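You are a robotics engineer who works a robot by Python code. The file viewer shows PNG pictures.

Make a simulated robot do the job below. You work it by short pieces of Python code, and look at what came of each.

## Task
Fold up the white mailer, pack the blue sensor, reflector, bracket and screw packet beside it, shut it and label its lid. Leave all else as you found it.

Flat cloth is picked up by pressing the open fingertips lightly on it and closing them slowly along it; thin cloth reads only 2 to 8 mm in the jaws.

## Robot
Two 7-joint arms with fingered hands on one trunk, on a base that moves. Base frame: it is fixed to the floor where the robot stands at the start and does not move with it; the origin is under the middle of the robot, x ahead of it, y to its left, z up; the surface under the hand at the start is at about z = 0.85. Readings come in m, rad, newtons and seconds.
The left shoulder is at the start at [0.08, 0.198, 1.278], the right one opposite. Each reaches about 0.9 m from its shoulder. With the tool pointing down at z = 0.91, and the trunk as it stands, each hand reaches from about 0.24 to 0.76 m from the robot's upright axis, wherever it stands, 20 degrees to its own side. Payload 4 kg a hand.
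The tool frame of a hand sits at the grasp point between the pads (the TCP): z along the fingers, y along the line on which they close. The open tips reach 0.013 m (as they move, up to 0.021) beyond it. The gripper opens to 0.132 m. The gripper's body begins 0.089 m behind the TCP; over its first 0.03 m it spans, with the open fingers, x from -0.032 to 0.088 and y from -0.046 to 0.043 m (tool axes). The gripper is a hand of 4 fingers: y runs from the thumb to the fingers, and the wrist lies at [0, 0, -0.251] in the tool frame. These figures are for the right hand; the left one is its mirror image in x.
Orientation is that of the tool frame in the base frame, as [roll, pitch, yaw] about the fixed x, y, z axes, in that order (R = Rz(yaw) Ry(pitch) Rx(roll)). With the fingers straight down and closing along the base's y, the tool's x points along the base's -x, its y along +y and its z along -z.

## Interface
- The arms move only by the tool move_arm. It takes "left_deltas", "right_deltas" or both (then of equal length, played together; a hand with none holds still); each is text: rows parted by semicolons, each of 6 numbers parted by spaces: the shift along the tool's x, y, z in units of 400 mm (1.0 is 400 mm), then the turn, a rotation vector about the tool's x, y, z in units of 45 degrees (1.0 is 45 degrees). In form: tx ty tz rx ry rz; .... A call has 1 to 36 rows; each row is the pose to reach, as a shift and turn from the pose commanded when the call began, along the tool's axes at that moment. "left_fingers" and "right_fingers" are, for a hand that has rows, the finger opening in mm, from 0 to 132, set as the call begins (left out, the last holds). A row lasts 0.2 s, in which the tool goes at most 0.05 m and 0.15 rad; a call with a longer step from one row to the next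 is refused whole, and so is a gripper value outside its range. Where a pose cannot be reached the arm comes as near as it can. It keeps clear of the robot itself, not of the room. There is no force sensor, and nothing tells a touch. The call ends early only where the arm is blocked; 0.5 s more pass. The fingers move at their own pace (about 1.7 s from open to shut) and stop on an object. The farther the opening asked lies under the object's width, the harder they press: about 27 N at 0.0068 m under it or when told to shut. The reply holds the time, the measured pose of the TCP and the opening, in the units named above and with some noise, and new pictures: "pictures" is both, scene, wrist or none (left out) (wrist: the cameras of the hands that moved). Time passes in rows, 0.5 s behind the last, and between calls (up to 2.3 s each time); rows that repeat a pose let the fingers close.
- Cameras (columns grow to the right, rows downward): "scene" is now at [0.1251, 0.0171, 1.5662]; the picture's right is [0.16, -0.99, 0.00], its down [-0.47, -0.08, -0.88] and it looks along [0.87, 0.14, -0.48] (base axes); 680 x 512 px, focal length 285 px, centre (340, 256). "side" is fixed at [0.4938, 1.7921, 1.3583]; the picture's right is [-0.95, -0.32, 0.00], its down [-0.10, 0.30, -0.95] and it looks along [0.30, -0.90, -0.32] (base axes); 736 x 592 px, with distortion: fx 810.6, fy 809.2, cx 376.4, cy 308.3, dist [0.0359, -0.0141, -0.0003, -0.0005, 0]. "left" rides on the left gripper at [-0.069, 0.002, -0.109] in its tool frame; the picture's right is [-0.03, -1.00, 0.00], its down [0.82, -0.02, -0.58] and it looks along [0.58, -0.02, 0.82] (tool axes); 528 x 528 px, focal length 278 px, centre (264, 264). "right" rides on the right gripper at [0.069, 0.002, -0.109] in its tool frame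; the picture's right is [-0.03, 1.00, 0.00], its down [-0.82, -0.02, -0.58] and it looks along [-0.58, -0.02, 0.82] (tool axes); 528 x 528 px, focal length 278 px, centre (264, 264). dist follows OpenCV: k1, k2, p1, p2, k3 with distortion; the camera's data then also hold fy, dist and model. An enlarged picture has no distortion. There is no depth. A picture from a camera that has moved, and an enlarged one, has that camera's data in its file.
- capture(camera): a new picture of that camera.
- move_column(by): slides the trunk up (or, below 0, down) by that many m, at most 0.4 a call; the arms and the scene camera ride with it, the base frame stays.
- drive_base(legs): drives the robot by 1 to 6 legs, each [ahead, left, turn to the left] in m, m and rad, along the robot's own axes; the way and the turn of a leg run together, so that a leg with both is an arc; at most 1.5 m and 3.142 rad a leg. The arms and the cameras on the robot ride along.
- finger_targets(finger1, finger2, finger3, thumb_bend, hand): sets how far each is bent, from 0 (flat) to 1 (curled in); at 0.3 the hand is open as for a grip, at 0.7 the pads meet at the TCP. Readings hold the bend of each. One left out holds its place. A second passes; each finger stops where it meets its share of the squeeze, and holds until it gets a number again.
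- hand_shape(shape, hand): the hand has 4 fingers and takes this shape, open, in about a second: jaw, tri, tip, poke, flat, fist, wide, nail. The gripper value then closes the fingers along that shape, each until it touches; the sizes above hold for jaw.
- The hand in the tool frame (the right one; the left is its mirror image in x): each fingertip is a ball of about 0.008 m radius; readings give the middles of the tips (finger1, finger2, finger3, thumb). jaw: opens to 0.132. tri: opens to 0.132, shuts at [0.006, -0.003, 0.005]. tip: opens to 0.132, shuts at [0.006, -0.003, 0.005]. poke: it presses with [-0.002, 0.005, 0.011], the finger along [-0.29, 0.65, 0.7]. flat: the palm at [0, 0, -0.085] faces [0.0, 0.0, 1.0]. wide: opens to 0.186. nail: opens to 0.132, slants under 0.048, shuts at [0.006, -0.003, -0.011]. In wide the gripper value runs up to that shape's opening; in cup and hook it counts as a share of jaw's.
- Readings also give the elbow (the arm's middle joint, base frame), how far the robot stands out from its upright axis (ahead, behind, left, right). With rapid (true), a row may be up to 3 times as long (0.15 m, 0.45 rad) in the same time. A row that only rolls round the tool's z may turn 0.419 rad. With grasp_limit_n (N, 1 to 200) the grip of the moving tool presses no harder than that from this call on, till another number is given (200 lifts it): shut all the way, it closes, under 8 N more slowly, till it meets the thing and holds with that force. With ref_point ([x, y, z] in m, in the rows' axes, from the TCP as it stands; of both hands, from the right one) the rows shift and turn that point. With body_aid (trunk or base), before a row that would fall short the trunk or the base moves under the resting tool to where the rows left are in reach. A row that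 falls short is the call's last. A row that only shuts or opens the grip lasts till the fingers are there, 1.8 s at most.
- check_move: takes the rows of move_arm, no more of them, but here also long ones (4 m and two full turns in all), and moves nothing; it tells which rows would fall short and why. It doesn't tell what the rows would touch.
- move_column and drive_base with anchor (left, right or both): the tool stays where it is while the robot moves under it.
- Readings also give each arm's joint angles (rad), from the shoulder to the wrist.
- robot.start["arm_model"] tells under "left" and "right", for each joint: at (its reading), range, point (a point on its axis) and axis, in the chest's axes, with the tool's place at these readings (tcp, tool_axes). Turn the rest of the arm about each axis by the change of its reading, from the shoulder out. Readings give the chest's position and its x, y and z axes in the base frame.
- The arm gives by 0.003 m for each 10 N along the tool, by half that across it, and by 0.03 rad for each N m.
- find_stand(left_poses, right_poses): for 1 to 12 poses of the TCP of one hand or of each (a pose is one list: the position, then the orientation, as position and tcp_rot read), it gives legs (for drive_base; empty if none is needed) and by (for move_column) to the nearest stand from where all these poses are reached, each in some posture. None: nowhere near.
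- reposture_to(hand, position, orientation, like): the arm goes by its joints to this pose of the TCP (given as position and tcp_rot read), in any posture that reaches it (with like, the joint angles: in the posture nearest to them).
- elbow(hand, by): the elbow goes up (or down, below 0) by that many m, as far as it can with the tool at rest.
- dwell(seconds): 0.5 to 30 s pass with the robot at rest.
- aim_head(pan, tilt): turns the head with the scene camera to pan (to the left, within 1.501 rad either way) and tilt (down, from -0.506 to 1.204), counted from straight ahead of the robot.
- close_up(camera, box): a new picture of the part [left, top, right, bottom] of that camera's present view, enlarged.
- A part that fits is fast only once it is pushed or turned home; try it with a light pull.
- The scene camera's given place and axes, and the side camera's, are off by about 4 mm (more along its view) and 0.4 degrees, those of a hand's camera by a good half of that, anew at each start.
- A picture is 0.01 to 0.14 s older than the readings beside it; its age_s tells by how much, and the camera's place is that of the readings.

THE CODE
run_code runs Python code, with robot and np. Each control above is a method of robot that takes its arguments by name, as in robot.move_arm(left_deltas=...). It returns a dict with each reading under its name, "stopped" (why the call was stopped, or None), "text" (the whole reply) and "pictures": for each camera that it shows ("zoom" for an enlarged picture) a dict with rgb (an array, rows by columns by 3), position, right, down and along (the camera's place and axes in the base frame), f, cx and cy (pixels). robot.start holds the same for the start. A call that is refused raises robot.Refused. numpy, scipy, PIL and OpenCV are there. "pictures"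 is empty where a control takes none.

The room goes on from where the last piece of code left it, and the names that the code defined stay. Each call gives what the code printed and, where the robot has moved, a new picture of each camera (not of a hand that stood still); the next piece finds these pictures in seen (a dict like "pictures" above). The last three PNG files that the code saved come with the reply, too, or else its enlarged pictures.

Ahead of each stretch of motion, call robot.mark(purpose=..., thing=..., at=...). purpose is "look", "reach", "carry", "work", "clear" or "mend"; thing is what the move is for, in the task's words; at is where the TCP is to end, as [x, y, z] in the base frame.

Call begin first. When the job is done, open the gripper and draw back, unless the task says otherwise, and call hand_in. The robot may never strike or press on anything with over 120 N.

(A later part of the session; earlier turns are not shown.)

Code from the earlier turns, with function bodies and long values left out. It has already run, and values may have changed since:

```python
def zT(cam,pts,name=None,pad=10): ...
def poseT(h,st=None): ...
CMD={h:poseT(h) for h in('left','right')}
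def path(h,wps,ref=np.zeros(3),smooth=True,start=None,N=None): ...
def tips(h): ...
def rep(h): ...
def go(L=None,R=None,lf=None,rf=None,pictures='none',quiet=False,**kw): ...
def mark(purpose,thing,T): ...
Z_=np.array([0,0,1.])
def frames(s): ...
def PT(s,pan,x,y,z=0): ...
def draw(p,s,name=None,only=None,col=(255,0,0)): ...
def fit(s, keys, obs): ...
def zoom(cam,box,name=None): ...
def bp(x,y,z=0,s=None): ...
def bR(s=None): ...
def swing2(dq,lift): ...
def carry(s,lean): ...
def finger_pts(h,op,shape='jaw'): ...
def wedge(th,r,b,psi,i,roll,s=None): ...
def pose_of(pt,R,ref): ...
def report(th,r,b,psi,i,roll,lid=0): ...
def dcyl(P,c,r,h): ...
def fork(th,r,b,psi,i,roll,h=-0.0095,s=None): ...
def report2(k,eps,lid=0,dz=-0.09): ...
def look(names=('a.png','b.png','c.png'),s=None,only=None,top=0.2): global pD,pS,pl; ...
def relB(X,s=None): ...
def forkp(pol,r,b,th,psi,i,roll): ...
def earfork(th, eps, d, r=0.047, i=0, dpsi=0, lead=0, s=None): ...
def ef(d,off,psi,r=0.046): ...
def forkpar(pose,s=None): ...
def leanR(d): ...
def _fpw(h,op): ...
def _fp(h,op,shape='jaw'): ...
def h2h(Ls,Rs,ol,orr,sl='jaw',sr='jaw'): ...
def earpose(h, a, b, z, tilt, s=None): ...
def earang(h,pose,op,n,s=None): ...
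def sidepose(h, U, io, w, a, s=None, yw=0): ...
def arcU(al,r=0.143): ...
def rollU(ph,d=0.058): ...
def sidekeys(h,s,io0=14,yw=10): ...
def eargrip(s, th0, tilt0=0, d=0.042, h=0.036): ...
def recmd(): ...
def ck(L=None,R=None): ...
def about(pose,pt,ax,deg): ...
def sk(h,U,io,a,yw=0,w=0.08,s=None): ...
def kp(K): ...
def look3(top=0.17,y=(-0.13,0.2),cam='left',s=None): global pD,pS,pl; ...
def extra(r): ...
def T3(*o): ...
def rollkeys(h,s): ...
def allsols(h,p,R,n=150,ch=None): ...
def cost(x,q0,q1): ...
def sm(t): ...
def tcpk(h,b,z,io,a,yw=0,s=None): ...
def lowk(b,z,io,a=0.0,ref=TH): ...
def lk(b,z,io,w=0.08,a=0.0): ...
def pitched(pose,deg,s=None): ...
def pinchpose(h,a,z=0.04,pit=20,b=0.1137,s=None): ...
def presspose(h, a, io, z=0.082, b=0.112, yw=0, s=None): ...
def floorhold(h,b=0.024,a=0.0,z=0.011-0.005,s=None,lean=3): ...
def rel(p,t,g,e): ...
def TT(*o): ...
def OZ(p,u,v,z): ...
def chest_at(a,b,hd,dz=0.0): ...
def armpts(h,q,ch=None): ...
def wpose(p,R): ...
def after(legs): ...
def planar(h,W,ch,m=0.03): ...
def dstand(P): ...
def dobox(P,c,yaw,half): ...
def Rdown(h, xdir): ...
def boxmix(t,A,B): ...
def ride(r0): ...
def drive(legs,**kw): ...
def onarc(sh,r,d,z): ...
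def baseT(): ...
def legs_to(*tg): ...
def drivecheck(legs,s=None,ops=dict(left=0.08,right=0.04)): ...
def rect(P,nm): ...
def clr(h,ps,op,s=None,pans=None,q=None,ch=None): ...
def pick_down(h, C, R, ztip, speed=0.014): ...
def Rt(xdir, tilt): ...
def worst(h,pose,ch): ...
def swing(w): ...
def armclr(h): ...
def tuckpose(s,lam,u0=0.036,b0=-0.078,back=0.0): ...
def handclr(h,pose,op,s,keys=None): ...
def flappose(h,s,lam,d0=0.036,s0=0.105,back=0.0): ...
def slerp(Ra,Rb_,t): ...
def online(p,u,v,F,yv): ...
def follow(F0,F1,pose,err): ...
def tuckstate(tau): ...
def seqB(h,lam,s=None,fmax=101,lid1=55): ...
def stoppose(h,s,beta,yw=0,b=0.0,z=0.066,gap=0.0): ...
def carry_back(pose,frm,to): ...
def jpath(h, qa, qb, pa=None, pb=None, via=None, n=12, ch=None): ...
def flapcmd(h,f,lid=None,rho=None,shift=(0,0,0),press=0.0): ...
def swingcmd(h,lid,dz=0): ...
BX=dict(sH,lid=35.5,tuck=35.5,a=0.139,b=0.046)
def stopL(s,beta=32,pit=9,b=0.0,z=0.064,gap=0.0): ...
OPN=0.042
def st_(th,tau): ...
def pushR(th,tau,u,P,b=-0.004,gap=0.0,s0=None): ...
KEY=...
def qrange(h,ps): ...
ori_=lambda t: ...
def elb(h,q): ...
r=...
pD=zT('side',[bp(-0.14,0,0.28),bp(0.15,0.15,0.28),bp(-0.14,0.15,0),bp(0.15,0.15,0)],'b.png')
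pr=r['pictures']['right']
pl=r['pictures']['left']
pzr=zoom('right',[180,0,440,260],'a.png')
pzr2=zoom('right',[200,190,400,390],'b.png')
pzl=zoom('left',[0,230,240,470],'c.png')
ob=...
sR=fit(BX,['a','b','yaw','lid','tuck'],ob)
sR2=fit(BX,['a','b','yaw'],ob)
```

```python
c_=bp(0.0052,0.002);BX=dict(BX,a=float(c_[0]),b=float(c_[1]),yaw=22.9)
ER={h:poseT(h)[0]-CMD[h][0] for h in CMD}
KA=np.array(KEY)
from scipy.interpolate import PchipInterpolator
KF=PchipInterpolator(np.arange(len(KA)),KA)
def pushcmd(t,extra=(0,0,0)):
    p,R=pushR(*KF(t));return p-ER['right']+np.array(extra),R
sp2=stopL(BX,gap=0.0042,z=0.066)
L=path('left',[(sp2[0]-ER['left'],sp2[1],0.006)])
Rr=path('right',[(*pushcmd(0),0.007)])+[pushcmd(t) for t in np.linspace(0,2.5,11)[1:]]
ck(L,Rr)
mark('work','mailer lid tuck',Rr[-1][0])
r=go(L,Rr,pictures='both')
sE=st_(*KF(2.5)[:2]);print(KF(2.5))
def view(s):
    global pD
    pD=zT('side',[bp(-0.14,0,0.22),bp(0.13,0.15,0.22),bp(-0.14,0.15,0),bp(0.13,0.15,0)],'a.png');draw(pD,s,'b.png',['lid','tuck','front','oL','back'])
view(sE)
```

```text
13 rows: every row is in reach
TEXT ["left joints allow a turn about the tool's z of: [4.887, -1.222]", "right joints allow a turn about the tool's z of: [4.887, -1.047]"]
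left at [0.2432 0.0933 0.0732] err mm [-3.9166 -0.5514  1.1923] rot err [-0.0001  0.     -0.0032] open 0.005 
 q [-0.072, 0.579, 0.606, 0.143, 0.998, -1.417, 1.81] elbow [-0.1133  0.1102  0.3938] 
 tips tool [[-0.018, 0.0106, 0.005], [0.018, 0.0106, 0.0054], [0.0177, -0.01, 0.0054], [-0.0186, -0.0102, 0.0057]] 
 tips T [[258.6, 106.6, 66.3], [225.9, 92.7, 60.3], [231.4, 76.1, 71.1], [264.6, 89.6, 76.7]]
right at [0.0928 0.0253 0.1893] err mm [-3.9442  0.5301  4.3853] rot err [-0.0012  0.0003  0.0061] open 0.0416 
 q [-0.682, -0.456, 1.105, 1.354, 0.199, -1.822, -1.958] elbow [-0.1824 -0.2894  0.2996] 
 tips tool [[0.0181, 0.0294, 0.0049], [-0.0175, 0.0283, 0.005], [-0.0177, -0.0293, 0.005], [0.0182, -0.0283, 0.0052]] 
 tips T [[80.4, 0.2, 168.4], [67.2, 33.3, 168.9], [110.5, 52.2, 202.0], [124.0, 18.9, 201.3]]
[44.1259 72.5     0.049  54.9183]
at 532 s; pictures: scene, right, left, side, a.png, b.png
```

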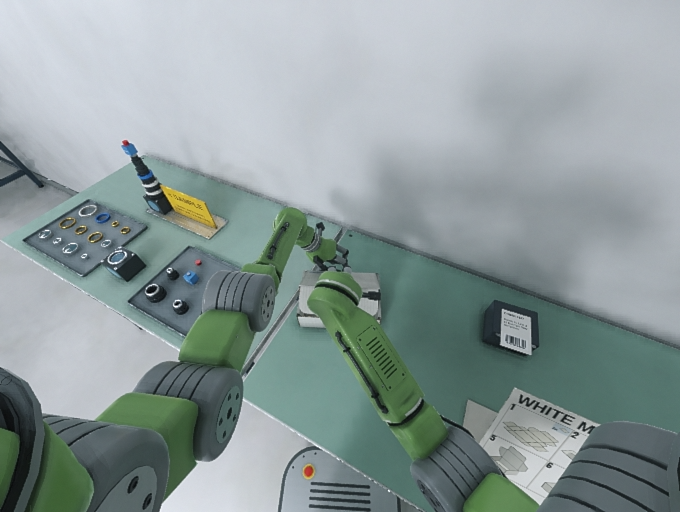

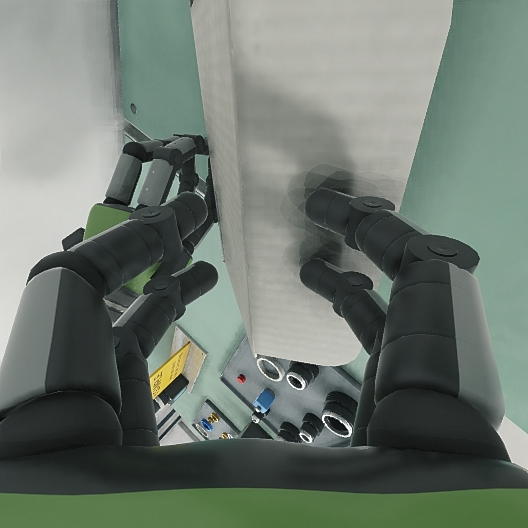

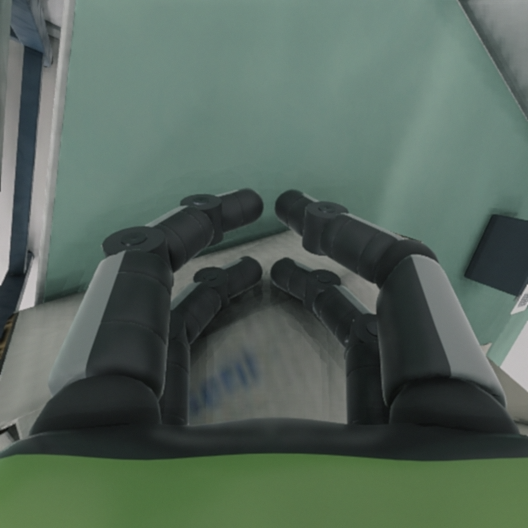

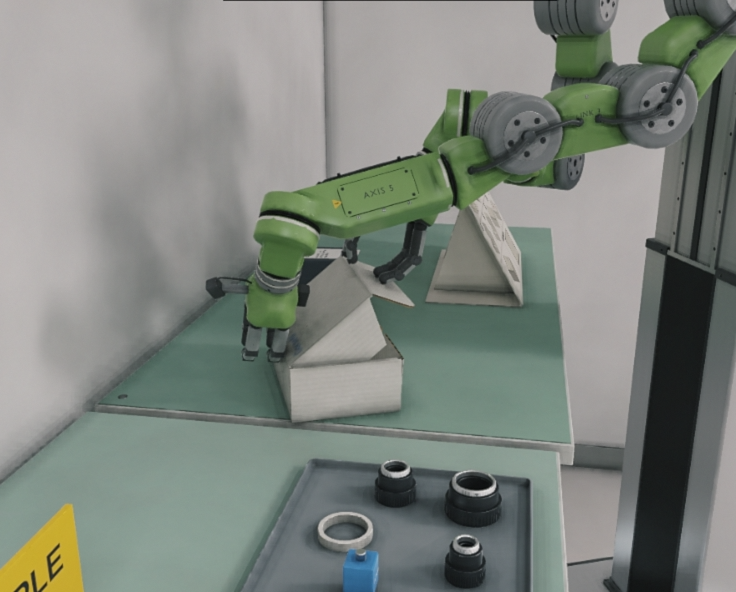

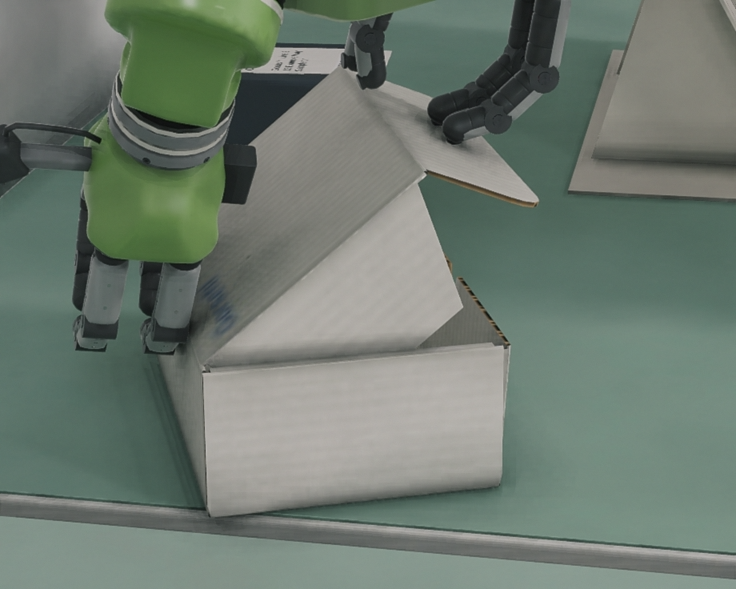

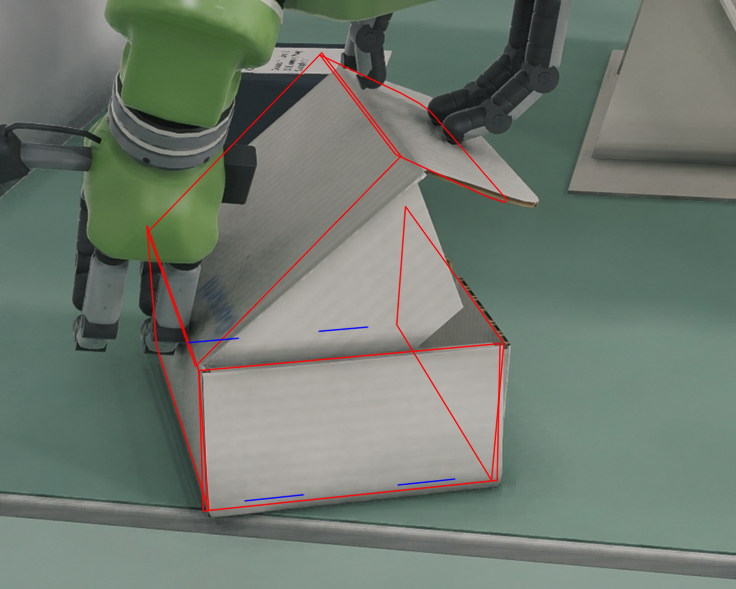

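```python
pr=r['pictures']['right']
oD=[(pD,211,517,'base',0.0766,0.117,-0.0015),(pD,500,486,'base',-0.0766,0.117,-0.0015),(pD,204,373,'oL',0.079,-0.078,-0.0015),(pD,504,347,'oL',0.079,0.078,-0.0015),(pD,425,174,'tuck',0,0.1023,0),(pD,462,307,'fL',0.07,-0.118,0),(pD,536,206,'tuck',0.069,0.094,0)]
sD=fit(sE,['a','b','yaw','lid','tuck'],oD);print('theta',180-sD['back']-sD['lid'])
ob=[(pr,254,355,'lid',0.1487,0.1065,-0.001),(pr,361,346,'tuck',0.0714,0.085,-0.001),(pr,325,366,'tuck',0.055,0.1023,-0.0015),(pr,225,263,'back',0.0777,0.117,-0.0015),(pr,192,4,'lid',0.002,-0.1075,-0.0015)]
sR=fit(dict(BX,lid=sD['lid'],tuck=sD['tuck']),['a','b','yaw'],ob);sR2=fit(sR,['a','b','yaw','lid','tuck'],ob)
for s in(sR,sR2):
    F=frames(s)['tuck'];print(((tips('right')-F[:3,3])@F[:3,:3]).round(4).tolist(),relB([s['a'],s['b'],0]))
draw(pr,sR,'a.png',['lid','tuck'])
```

```text
{'a': 0.1402, 'b': 0.0511, 'yaw': 23.0735, 'lid': 53.5878, 'tuck': 60.4075} res mm [0.6 0.5 0.7 1.4 2.1 1.7 0.8]
theta 38.35722037070803
{'a': 0.1461, 'b': 0.0507, 'yaw': 22.5577} res mm [3.8 3.6 5.4 6.6 4.1]
{'a': 0.1447, 'b': 0.0469, 'yaw': 24.1077, 'lid': 50.7684, 'tuck': 64.2096} res mm [2.  3.4 4.2 6.1 2.6]
[[0.0406, -0.0214, -0.0132], [0.04, 0.0142, -0.0135], [-0.0162, 0.015, -0.0264], [-0.0156, -0.0209, -0.0259]] [ 0.0031 -0.0004  0.    ]
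[[0.0449, -0.0164, -0.0097], [0.0433, 0.0192, -0.0096], [-0.0131, 0.0187, -0.0216], [-0.0116, -0.0171, -0.0214]] [ 0.0004 -0.0033  0.    ]
at 532 s; pictures: a.png
```

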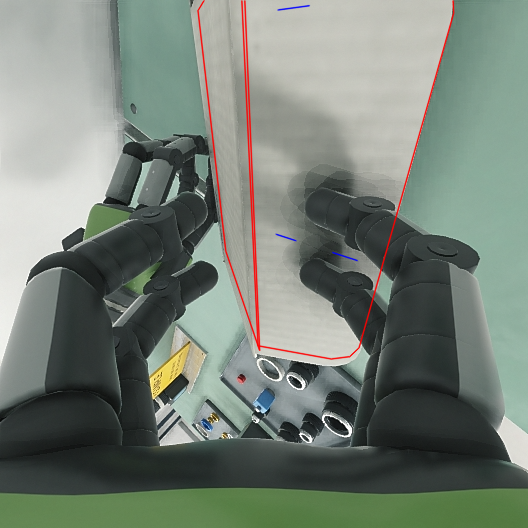

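```python
c_=bp(0.0015,-0.0005);BX=dict(BX,a=float(c_[0]),b=float(c_[1]),yaw=23.0)
KEY=[(39,62,0.042,54.9),(38,75,0.0405,50),(35.5,89,0.039,44),(31,102,0.0375,39),(27,106,0.037,37),(23,104,0.037,37)]
for k in KEY:
    ps=pushR(*k);s=st_(k[0],k[1]);print(k,handclr('right',ps,OPN,s,['lid','tuck','front']),'tip',relB(PT(s,'tuck',0.0714,0,0))[[0,2]].round(4),relB(ps[0]).round(4))
print(relB(poseT('right')[0]).round(4))
```

```text
(39, 62, 0.042, 54.9) {'lid': 17, 'tuck': 0} tip [-0.102   0.1448] [-0.0578 -0.004   0.1858]
(38, 75, 0.0405, 50) {'lid': 12, 'tuck': 0} tip [-0.095   0.1277] [-0.057  -0.004   0.1764]
(35.5, 89, 0.039, 44) {'lid': 9, 'tuck': 0} tip [-0.0843  0.1081] [-0.0561 -0.004   0.1641]
(31, 102, 0.0375, 39) {'lid': 9, 'tuck': 0} tip [-0.0715  0.0882] [-0.0551 -0.004   0.1491]
(27, 106, 0.037, 37) {'lid': 9, 'tuck': 0, 'front': 25} tip [-0.0669  0.0766] [-0.0562 -0.004   0.1383]
(23, 104, 0.037, 37) {'lid': 9, 'tuck': 0, 'front': 15} tip [-0.0688  0.0667] [-0.0594 -0.004   0.1284]
[-0.0573 -0.0025  0.1893]
at 532 s; pictures: none, as the robot has not moved
```

```python
KA=np.array(KEY);KF=PchipInterpolator(np.arange(len(KA)),KA)
ER['right']=pushR(*KEY[0])[0]-CMD['right'][0]
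Rr=[pushcmd(t) for t in np.linspace(0,3,11)[1:]]
mark('work','mailer lid tuck',Rr[-1][0])
r=go(None,Rr,pictures='both');rep('left')
sE=st_(*KF(3)[:2]);view(dict(sE,a=sD['a'],b=sD['b']))
```

```text
TEXT ["right joints allow a turn about the tool's z of: [4.887, -1.047]"]
right at [0.0938 0.0259 0.152 ] err mm [-5.4993  0.0799  3.8593] rot err [-0.0037  0.0012  0.0003] open 0.0418 
 q [-0.778, -0.532, 0.894, 1.449, -0.241, -1.389, -1.913] elbow [-0.2005 -0.3338  0.2746] 
 tips tool [[0.0181, 0.0294, 0.0049], [-0.0175, 0.0283, 0.005], [-0.0177, -0.0293, 0.005], [0.0182, -0.0283, 0.0052]] 
 tips T [[87.3, 3.4, 126.2], [74.1, 36.5, 126.8], [107.4, 51.0, 171.5], [121.0, 17.8, 170.7]]
left at [0.2442 0.0938 0.0738] err mm [-2.9307 -0.1065  1.7923] rot err [ 0.0007 -0.0018 -0.0032] open 0.0049 
 q [-0.072, 0.593, 0.588, 0.143, 0.997, -1.415, 1.805] elbow [-0.1098  0.1094  0.3944] 
 tips tool [[-0.018, 0.0106, 0.005], [0.018, 0.0106, 0.0054], [0.0177, -0.01, 0.0054], [-0.0186, -0.0102, 0.0057]] 
 tips T [[259.6, 107.1, 66.9], [226.9, 93.2, 60.9], [232.3, 76.5, 71.7], [265.6, 90.1, 77.3]]
at 534 s; pictures: scene, right, side, a.png, b.png
```

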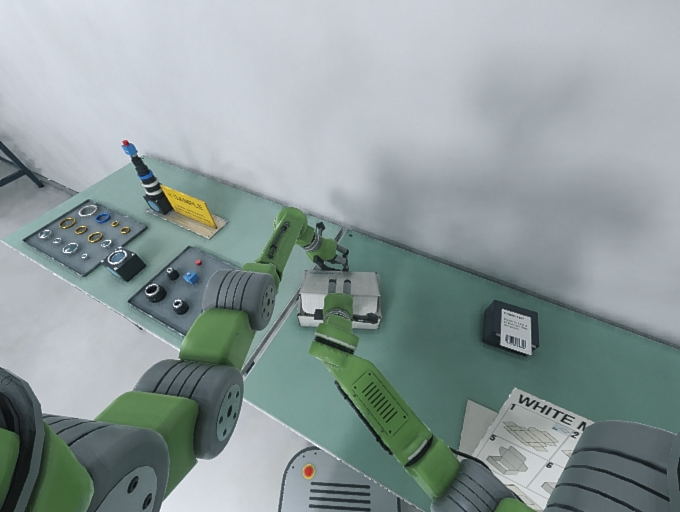

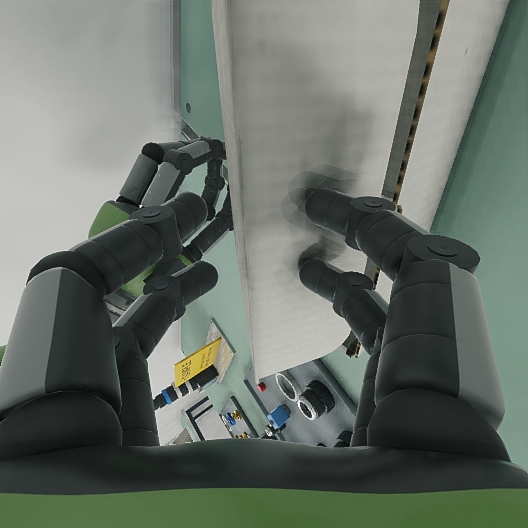

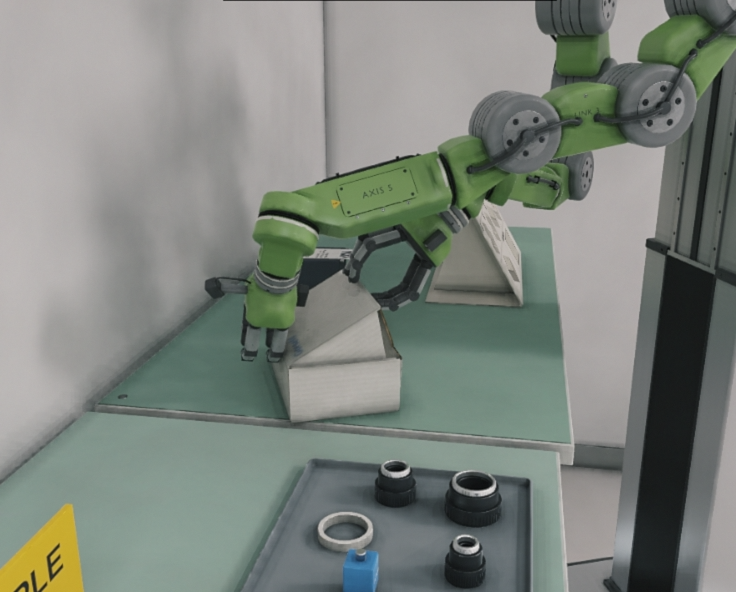

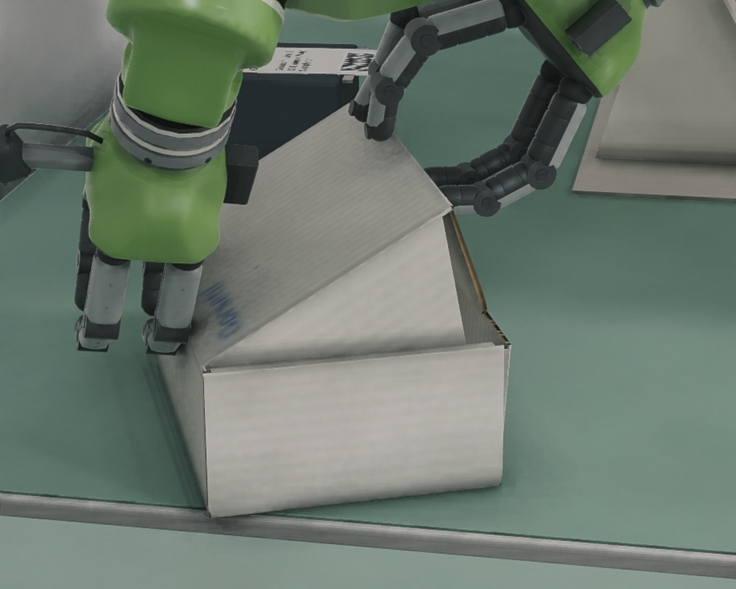

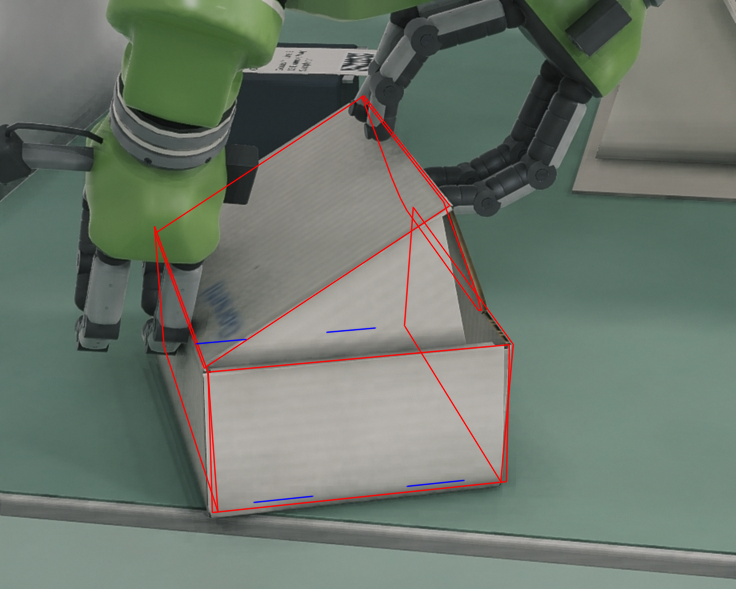

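```python
aA=bR(BX)[:,0]
ts=np.linspace(3,5,8)[1:]
Rr=[pushcmd(t,aA*0.003*min(1,(t-3)/0.3)) for t in ts]
mark('work','mailer lid tuck',Rr[-1][0])
r=go(None,Rr,pictures='both')
sE=st_(*KF(5)[:2]);view(dict(sE,a=sD['a'],b=sD['b']))
```

```text
TEXT ["right joints allow a turn about the tool's z of: [4.887, -1.047]"]
right at [0.0943 0.024  0.1308] err mm [-3.8044 -1.3174  3.3524] rot err [0.0013 0.0021 0.0053] open 0.0425 
 q [-0.789, -0.531, 0.836, 1.431, -0.328, -1.288, -1.878] elbow [-0.2047 -0.339   0.2707] 
 tips tool [[0.0181, 0.0294, 0.0049], [-0.0174, 0.0303, 0.0046], [-0.0189, -0.0295, 0.005], [0.0189, -0.0298, 0.0058]] 
 tips T [[88.7, 2.0, 104.4], [74.0, 34.3, 103.9], [106.8, 50.0, 151.4], [122.5, 15.6, 151.0]]
at 536 s; pictures: scene, right, side, a.png, b.png
```

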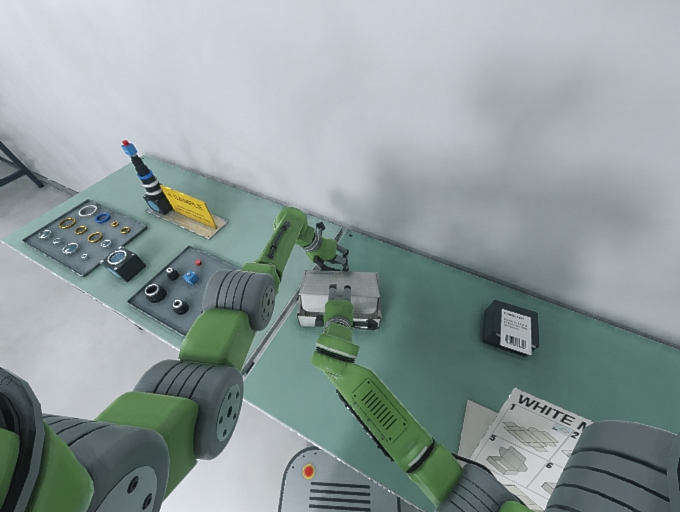

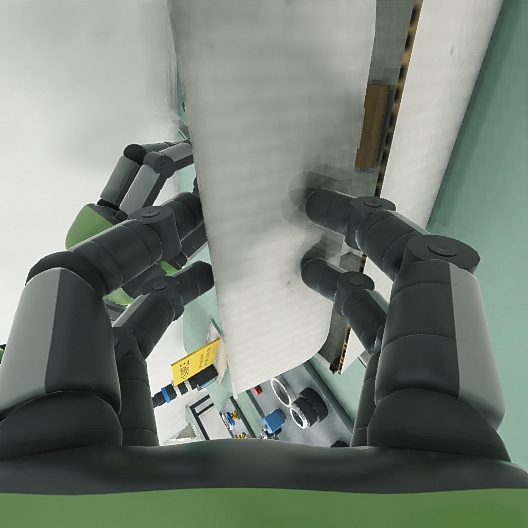

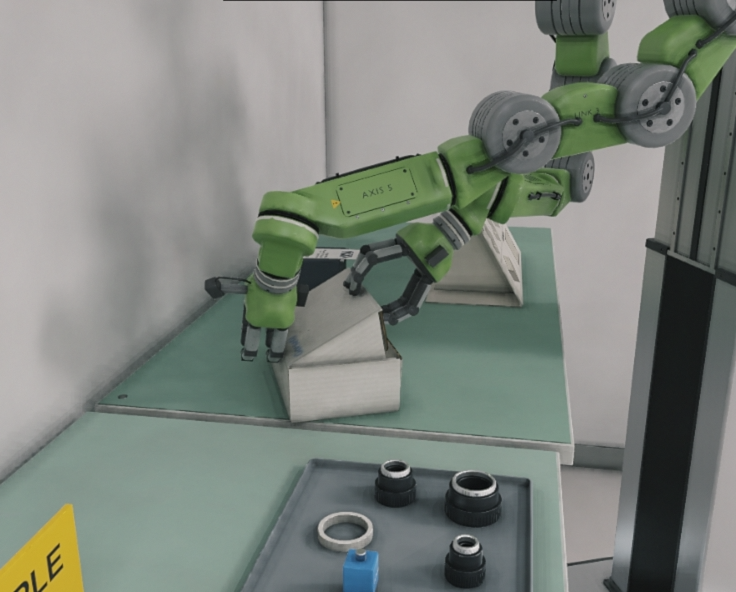

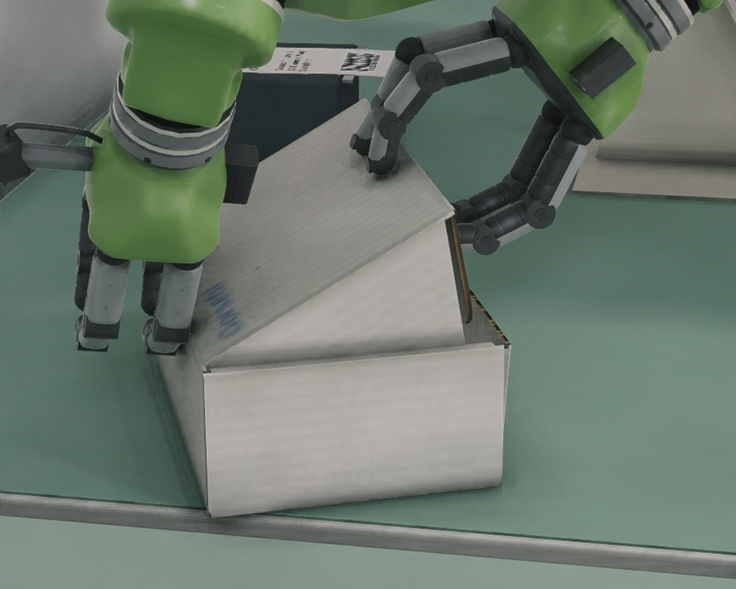

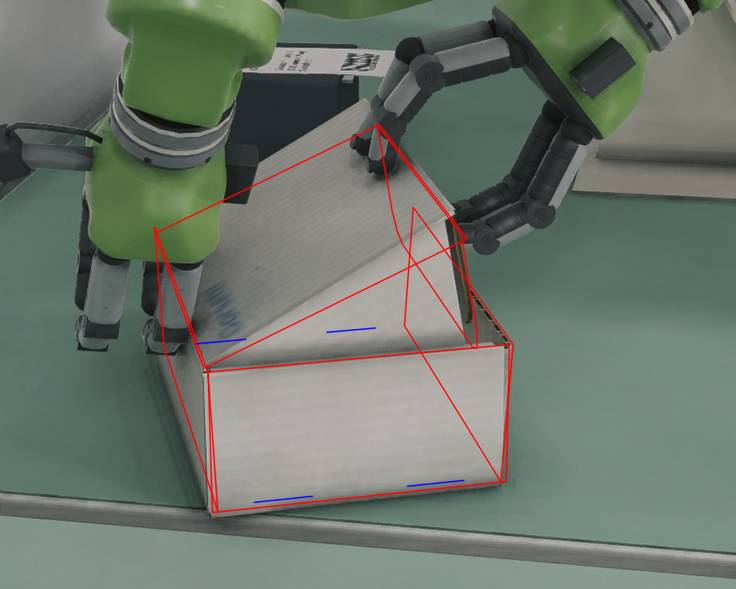

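```python
pS=zoom('scene',[285,255,397,339],'a.png')
pz=zoom('right',[150,0,528,378],'b.png')
pD2=zT('side',[bp(-0.1,0.11,0.06),bp(0.0,0.11,0.16),bp(-0.1,0.11,0.16),bp(-0.04,-0.11,0.17)],'c.png')
```

```text
at 536 s; pictures: a.png, b.png, c.png
```

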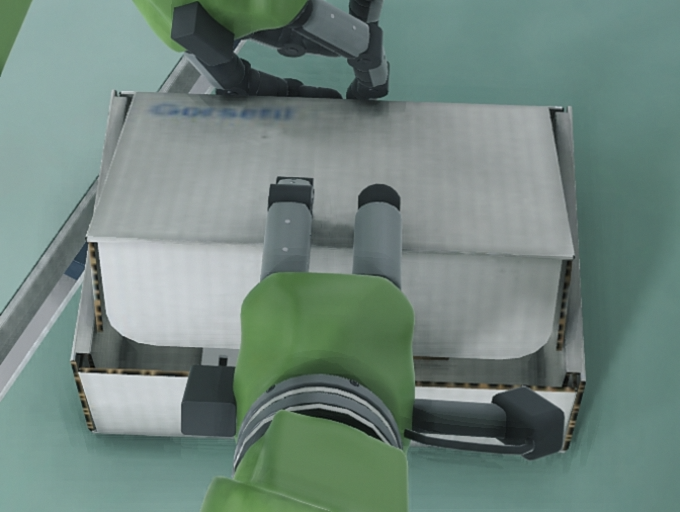

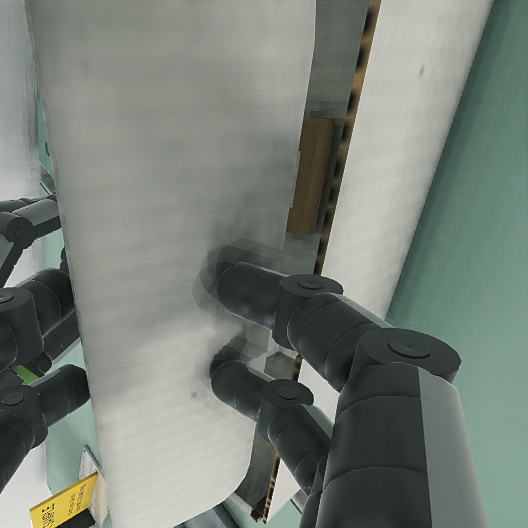

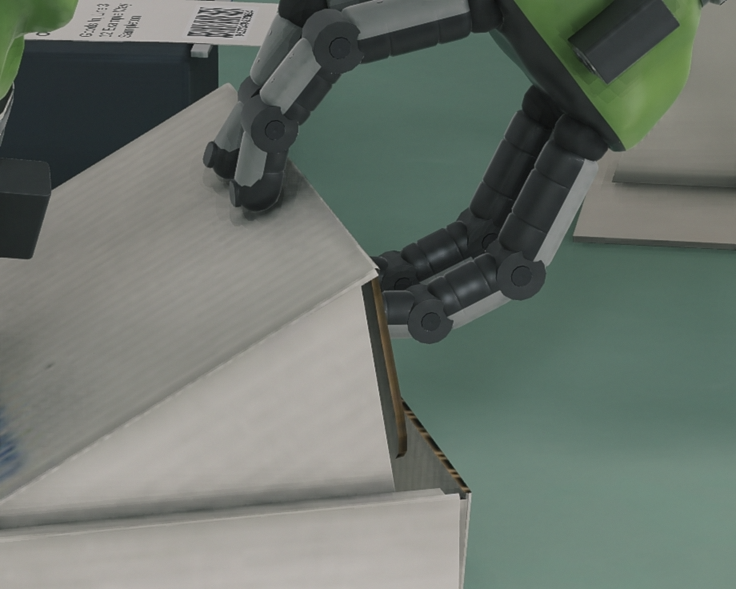

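```python
oD=[(pD,211,517,'base',0.0766,0.117,-0.0015),(pD,500,486,'base',-0.0766,0.117,-0.0015),(pD,204,373,'oL',0.079,-0.078,-0.0015),(pD,504,347,'oL',0.079,0.078,-0.0015),(pD,452,214,'tuck',0,0.1023,0),(pD2,401,455,'tuck',0.069,0.094,0),(pD,365,99,'tuck',0,-0.1065,-0.0015)]
sD=fit(sE,['a','b','yaw','lid','tuck'],oD);th0=180-sD['back']-sD['lid'];print('theta',th0,'tip',relB(PT(sD,'tuck',0.0714,0,0),sD))
s0=st_(th0,sD['tuck']);Fl=frames(s0)['lid'];Ft=frames(s0)['tuck'];tp=tips('right')
print('upper in lid',((tp[2:]-Fl[:3,3])@Fl[:3,:3]).round(4).tolist(),'lower in tuck',((tp[:2]-Ft[:3,3])@Ft[:3,:3]).round(4).tolist(),relB(tp).round(4).tolist())
```

```text
{'a': 0.1426, 'b': 0.0517, 'yaw': 23.1516, 'lid': 63.3603, 'tuck': 106.7065} res mm [0.5 0.5 0.7 1.3 3.  1.7 1.3]
theta 28.584764123000248 tip [-0.066   0.      0.0804]
upper in lid [[0.1347, 0.0147, -0.0089], [0.1336, -0.0231, -0.0091]] lower in tuck [[0.0488, -0.0224, -0.009], [0.0495, 0.0131, -0.0098]] [[-0.0702, -0.0224, 0.1044], [-0.0711, 0.0131, 0.1039], [-0.0348, 0.0147, 0.1514], [-0.0337, -0.0231, 0.151]]
at 536 s; pictures: none, as the robot has not moved
```

```python
ER['right']=poseT('right')[0]-CMD['right'][0]
def lidR(th,P,s_=0.134,dn=0.0,b=-0.004,op=0.0435):
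    s=st_(th,90);F=frames(s)['lid'];B=bR(s);ball=F[:3,3]+F[:3,0]*s_+F[:3,1]*b-F[:3,2]*(0.009-dn)
    z=B@np.array([np.cos(np.radians(P)),0,-np.sin(np.radians(P))]);x=-B[:,1];R=np.stack([x,np.cross(z,x),z],1)
    return ball-R@[0,-(op/2+0.008),0.0054],R
print((lidR(28.6,37)[0]-poseT('right')[0]).round(4))
K2=np.array([(28.6,37,0.134,0),(24.5,38.5,0.1335,0.0015),(22,44,0.1325,0.0015),(19.5,53,0.131,0.0015),(14,66,0.129,0.0015),(7,74,0.128,0.0015),(0,78,0.128,0.0015)])
KF2=PchipInterpolator(np.arange(len(K2)),K2)
for t in np.arange(0,6.1,0.5):
    k=KF2(t);print(k.round(3),handclr('right',lidR(*k),0.0435,st_(k[0],90),['front']),end=' ')
def lidcmd(t):
    p,R=lidR(*KF2(t));return p-ER['right'],R
Rr=[lidcmd(t) for t in np.linspace(0,3,9)[1:]];ck(None,Rr+[lidcmd(t) for t in np.linspace(3,6,9)[1:]])
mark('work','mailer lid',Rr[-1][0])
r=go(None,Rr,pictures='both')
view(dict(st_(19.5,95),a=sD['a'],b=sD['b']))
```

```text
[ 0.      0.0003 -0.0001]
[28.6   37.     0.134  0.   ] {'front': 17} [26.326 37.455  0.134  0.001] {'front': 12} [24.5   38.5    0.134  0.002] {'front': 9} [23.174 40.691  0.133  0.002] {'front': 7} [22.    44.     0.132  0.002] {'front': 6} [20.867 48.024  0.132  0.002] {'front': 7} [19.5   53.     0.131  0.002] {'front': 9} [17.09  59.591  0.13   0.002] {'front': 11} [14.    66.     0.129  0.002] {'front': 13} [10.605 70.571  0.128  0.002] {'front': 13} [ 7.    74.     0.128  0.002] {'front': 14} [ 3.5   76.417  0.128  0.002] {'front': 14} [ 0.    78.     0.128  0.002] {'front': 15} 16 rows: every row is in reach
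TEXT ["right joints allow a turn about the tool's z of: [4.887, -1.047]"]
right at [0.0845 0.0205 0.1166] err mm [-2.1802 -0.2904  3.59  ] rot err [-0.0034 -0.0023  0.0043] open 0.0422 
 q [-0.712, -0.482, 0.951, 1.34, 0.037, -1.564, -1.965] elbow [-0.1892 -0.3128  0.2825] 
 tips tool [[0.0181, 0.0294, 0.0049], [-0.0178, 0.0292, 0.0056], [-0.0189, -0.0295, 0.005], [0.0189, -0.0298, 0.0058]] 
 tips T [[72.8, -4.3, 95.0], [59.2, 28.9, 94.5], [101.4, 48.4, 130.3], [117.0, 13.9, 130.0]]
at 538 s; pictures: scene, right, side, a.png, b.png
```

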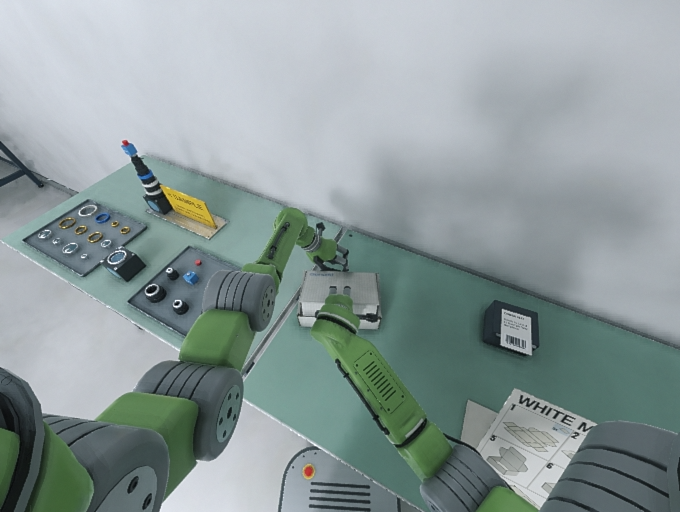

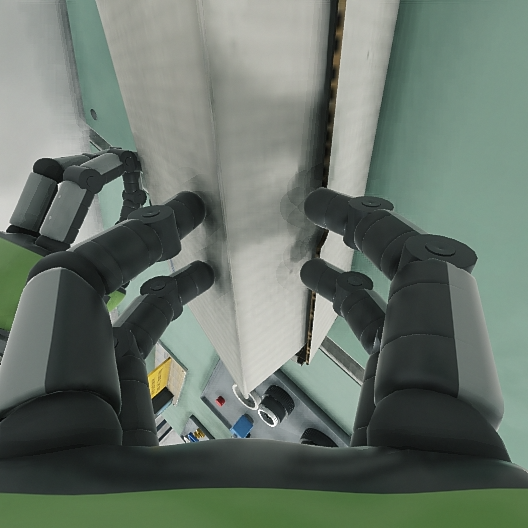

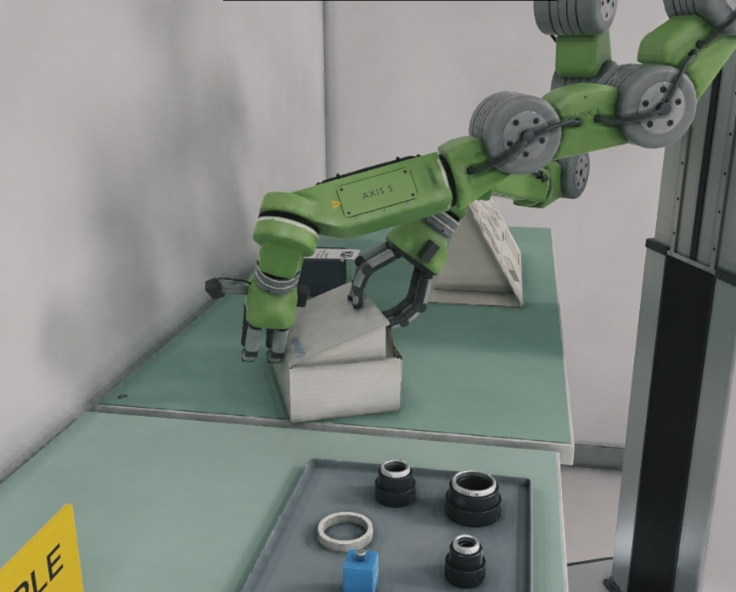

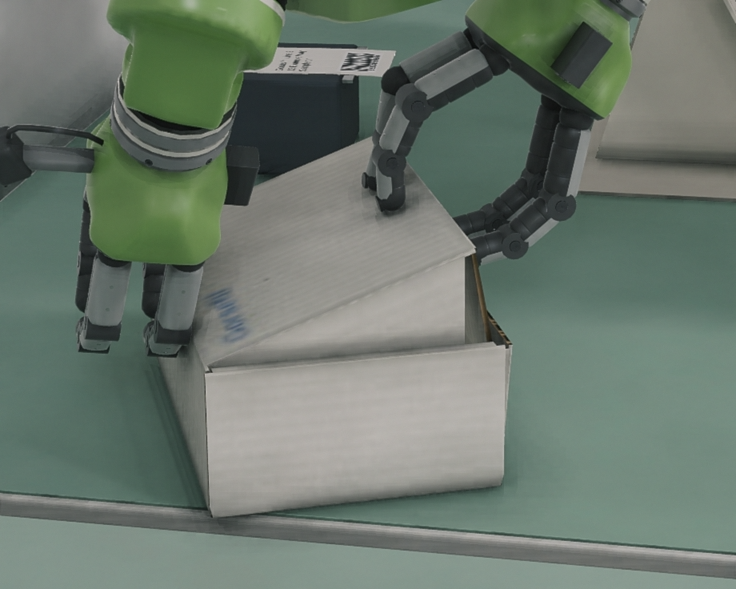

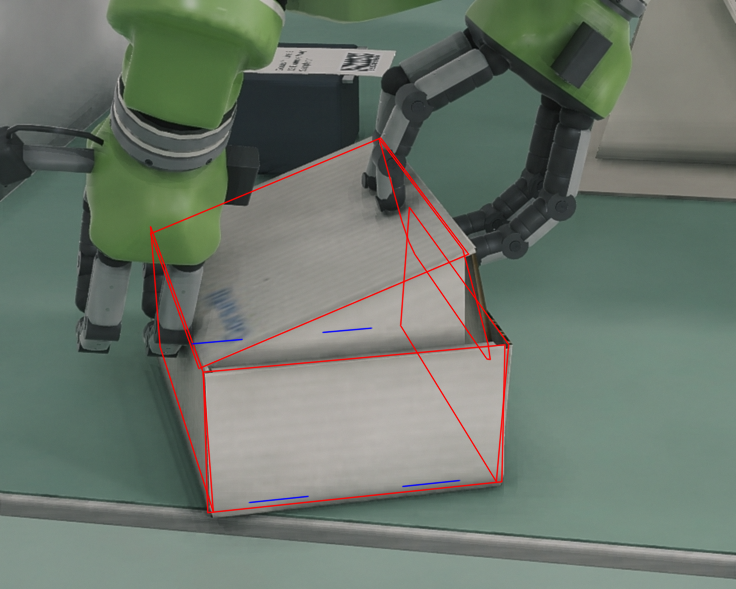

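```python
Rr=[lidcmd(t) for t in np.linspace(3,6,10)[1:]]
mark('work','mailer lid',Rr[-1][0])
r=go(None,Rr,pictures='both')
view(dict(st_(0,88),a=sD['a'],b=sD['b']));print(relB(tips('right')).round(4).tolist())
```

```text
TEXT ["right joints allow a turn about the tool's z of: [5.061, -1.047]"]
right at [0.0741 0.0172 0.086 ] err mm [-3.1326  0.4572  3.6005] rot err [ 0.0025 -0.0034  0.0003] open 0.0424 
 q [-0.569, -0.262, 1.031, 1.009, 0.518, -1.944, -1.951] elbow [-0.15   -0.2577  0.3066] 
 tips tool [[0.0181, 0.0294, 0.0049], [-0.0187, 0.0296, 0.0053], [-0.018, -0.0286, 0.0056], [0.0183, -0.029, 0.0053]] 
 tips T [[55.7, -10.2, 75.0], [41.2, 23.6, 74.6], [93.9, 45.2, 86.6], [108.4, 11.9, 86.9]]
[[-0.1054, -0.0207, 0.075], [-0.1055, 0.0161, 0.0746], [-0.0485, 0.0154, 0.0866], [-0.0482, -0.0209, 0.0869]]
at 540 s; pictures: scene, right, side, a.png, b.png
```

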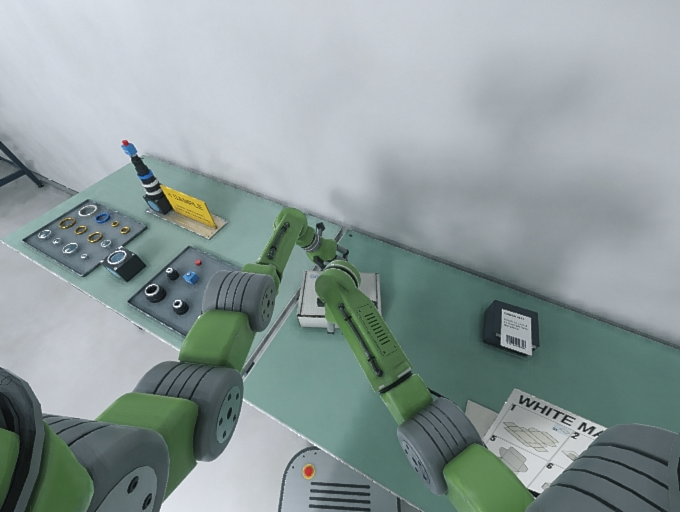

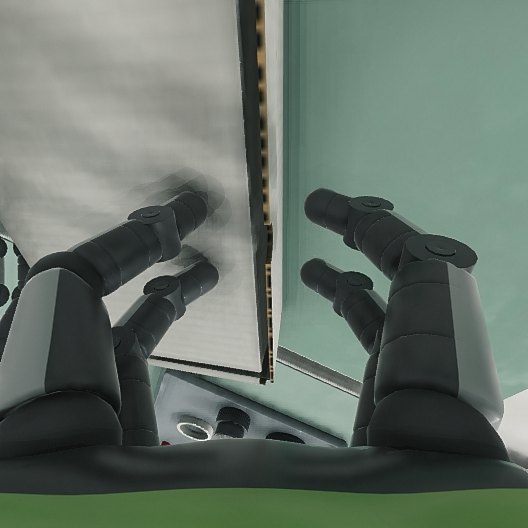

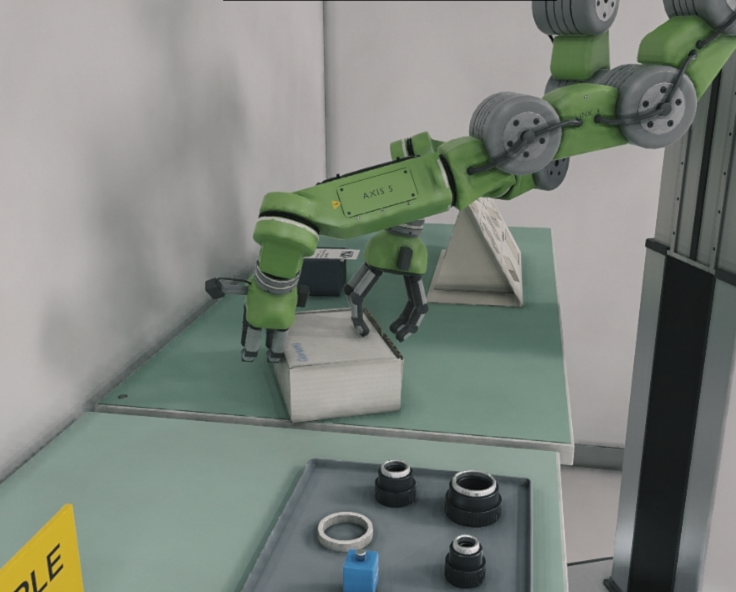

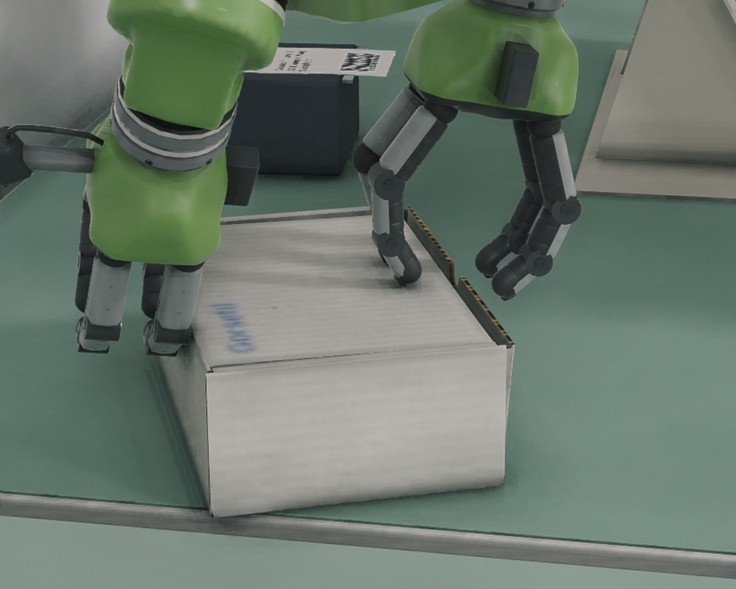

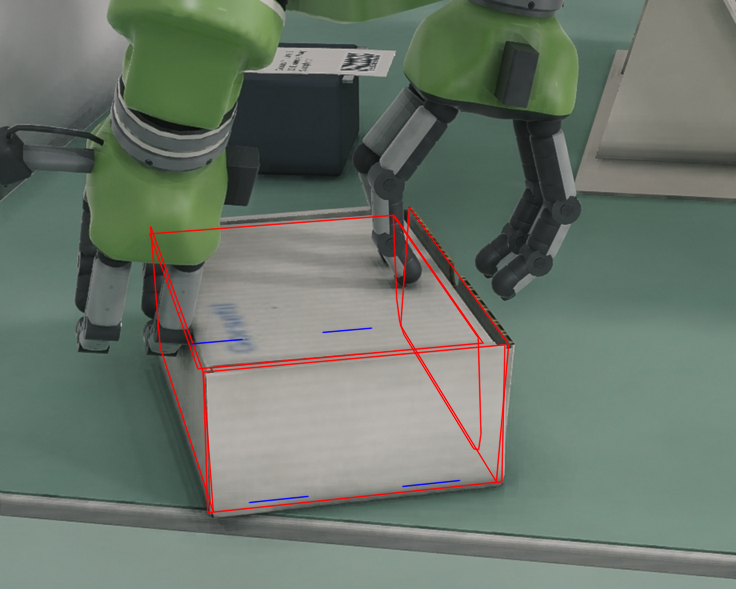

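```python
c,R_=CMD['right']
mark('clear','mailer lid',c+Z_*0.05)
Rr=path('right',[(c-Z_*0.0015,R_,0.002),(c+Z_*0.008,R_,0.005),(c+Z_*0.05,R_,0.025)],smooth=False)
r=go(None,Rr,pictures='both')
view(dict(st_(0,88),a=sD['a'],b=sD['b']))
pLab=zoom('scene',[465,285,575,368],'c.png')
```

```text
TEXT ["right joints allow a turn about the tool's z of: [4.887, -1.222]"]
right at [0.075  0.0162 0.1327] err mm [-2.1944 -0.6103  0.3005] rot err [ 0.0018 -0.0016  0.0003] open 0.0424 
 q [-0.565, -0.288, 1.154, 1.018, 0.604, -2.101, -1.881] elbow [-0.1469 -0.2588  0.3199] 
 tips tool [[0.0181, 0.0294, 0.0049], [-0.0187, 0.0296, 0.0053], [-0.018, -0.0293, 0.0049], [0.0183, -0.029, 0.0053]] 
 tips T [[56.6, -11.3, 121.7], [42.1, 22.5, 121.3], [95.3, 44.3, 134.1], [109.3, 10.8, 133.6]]
at 541 s; pictures: scene, right, side, a.png, b.png, c.png
```

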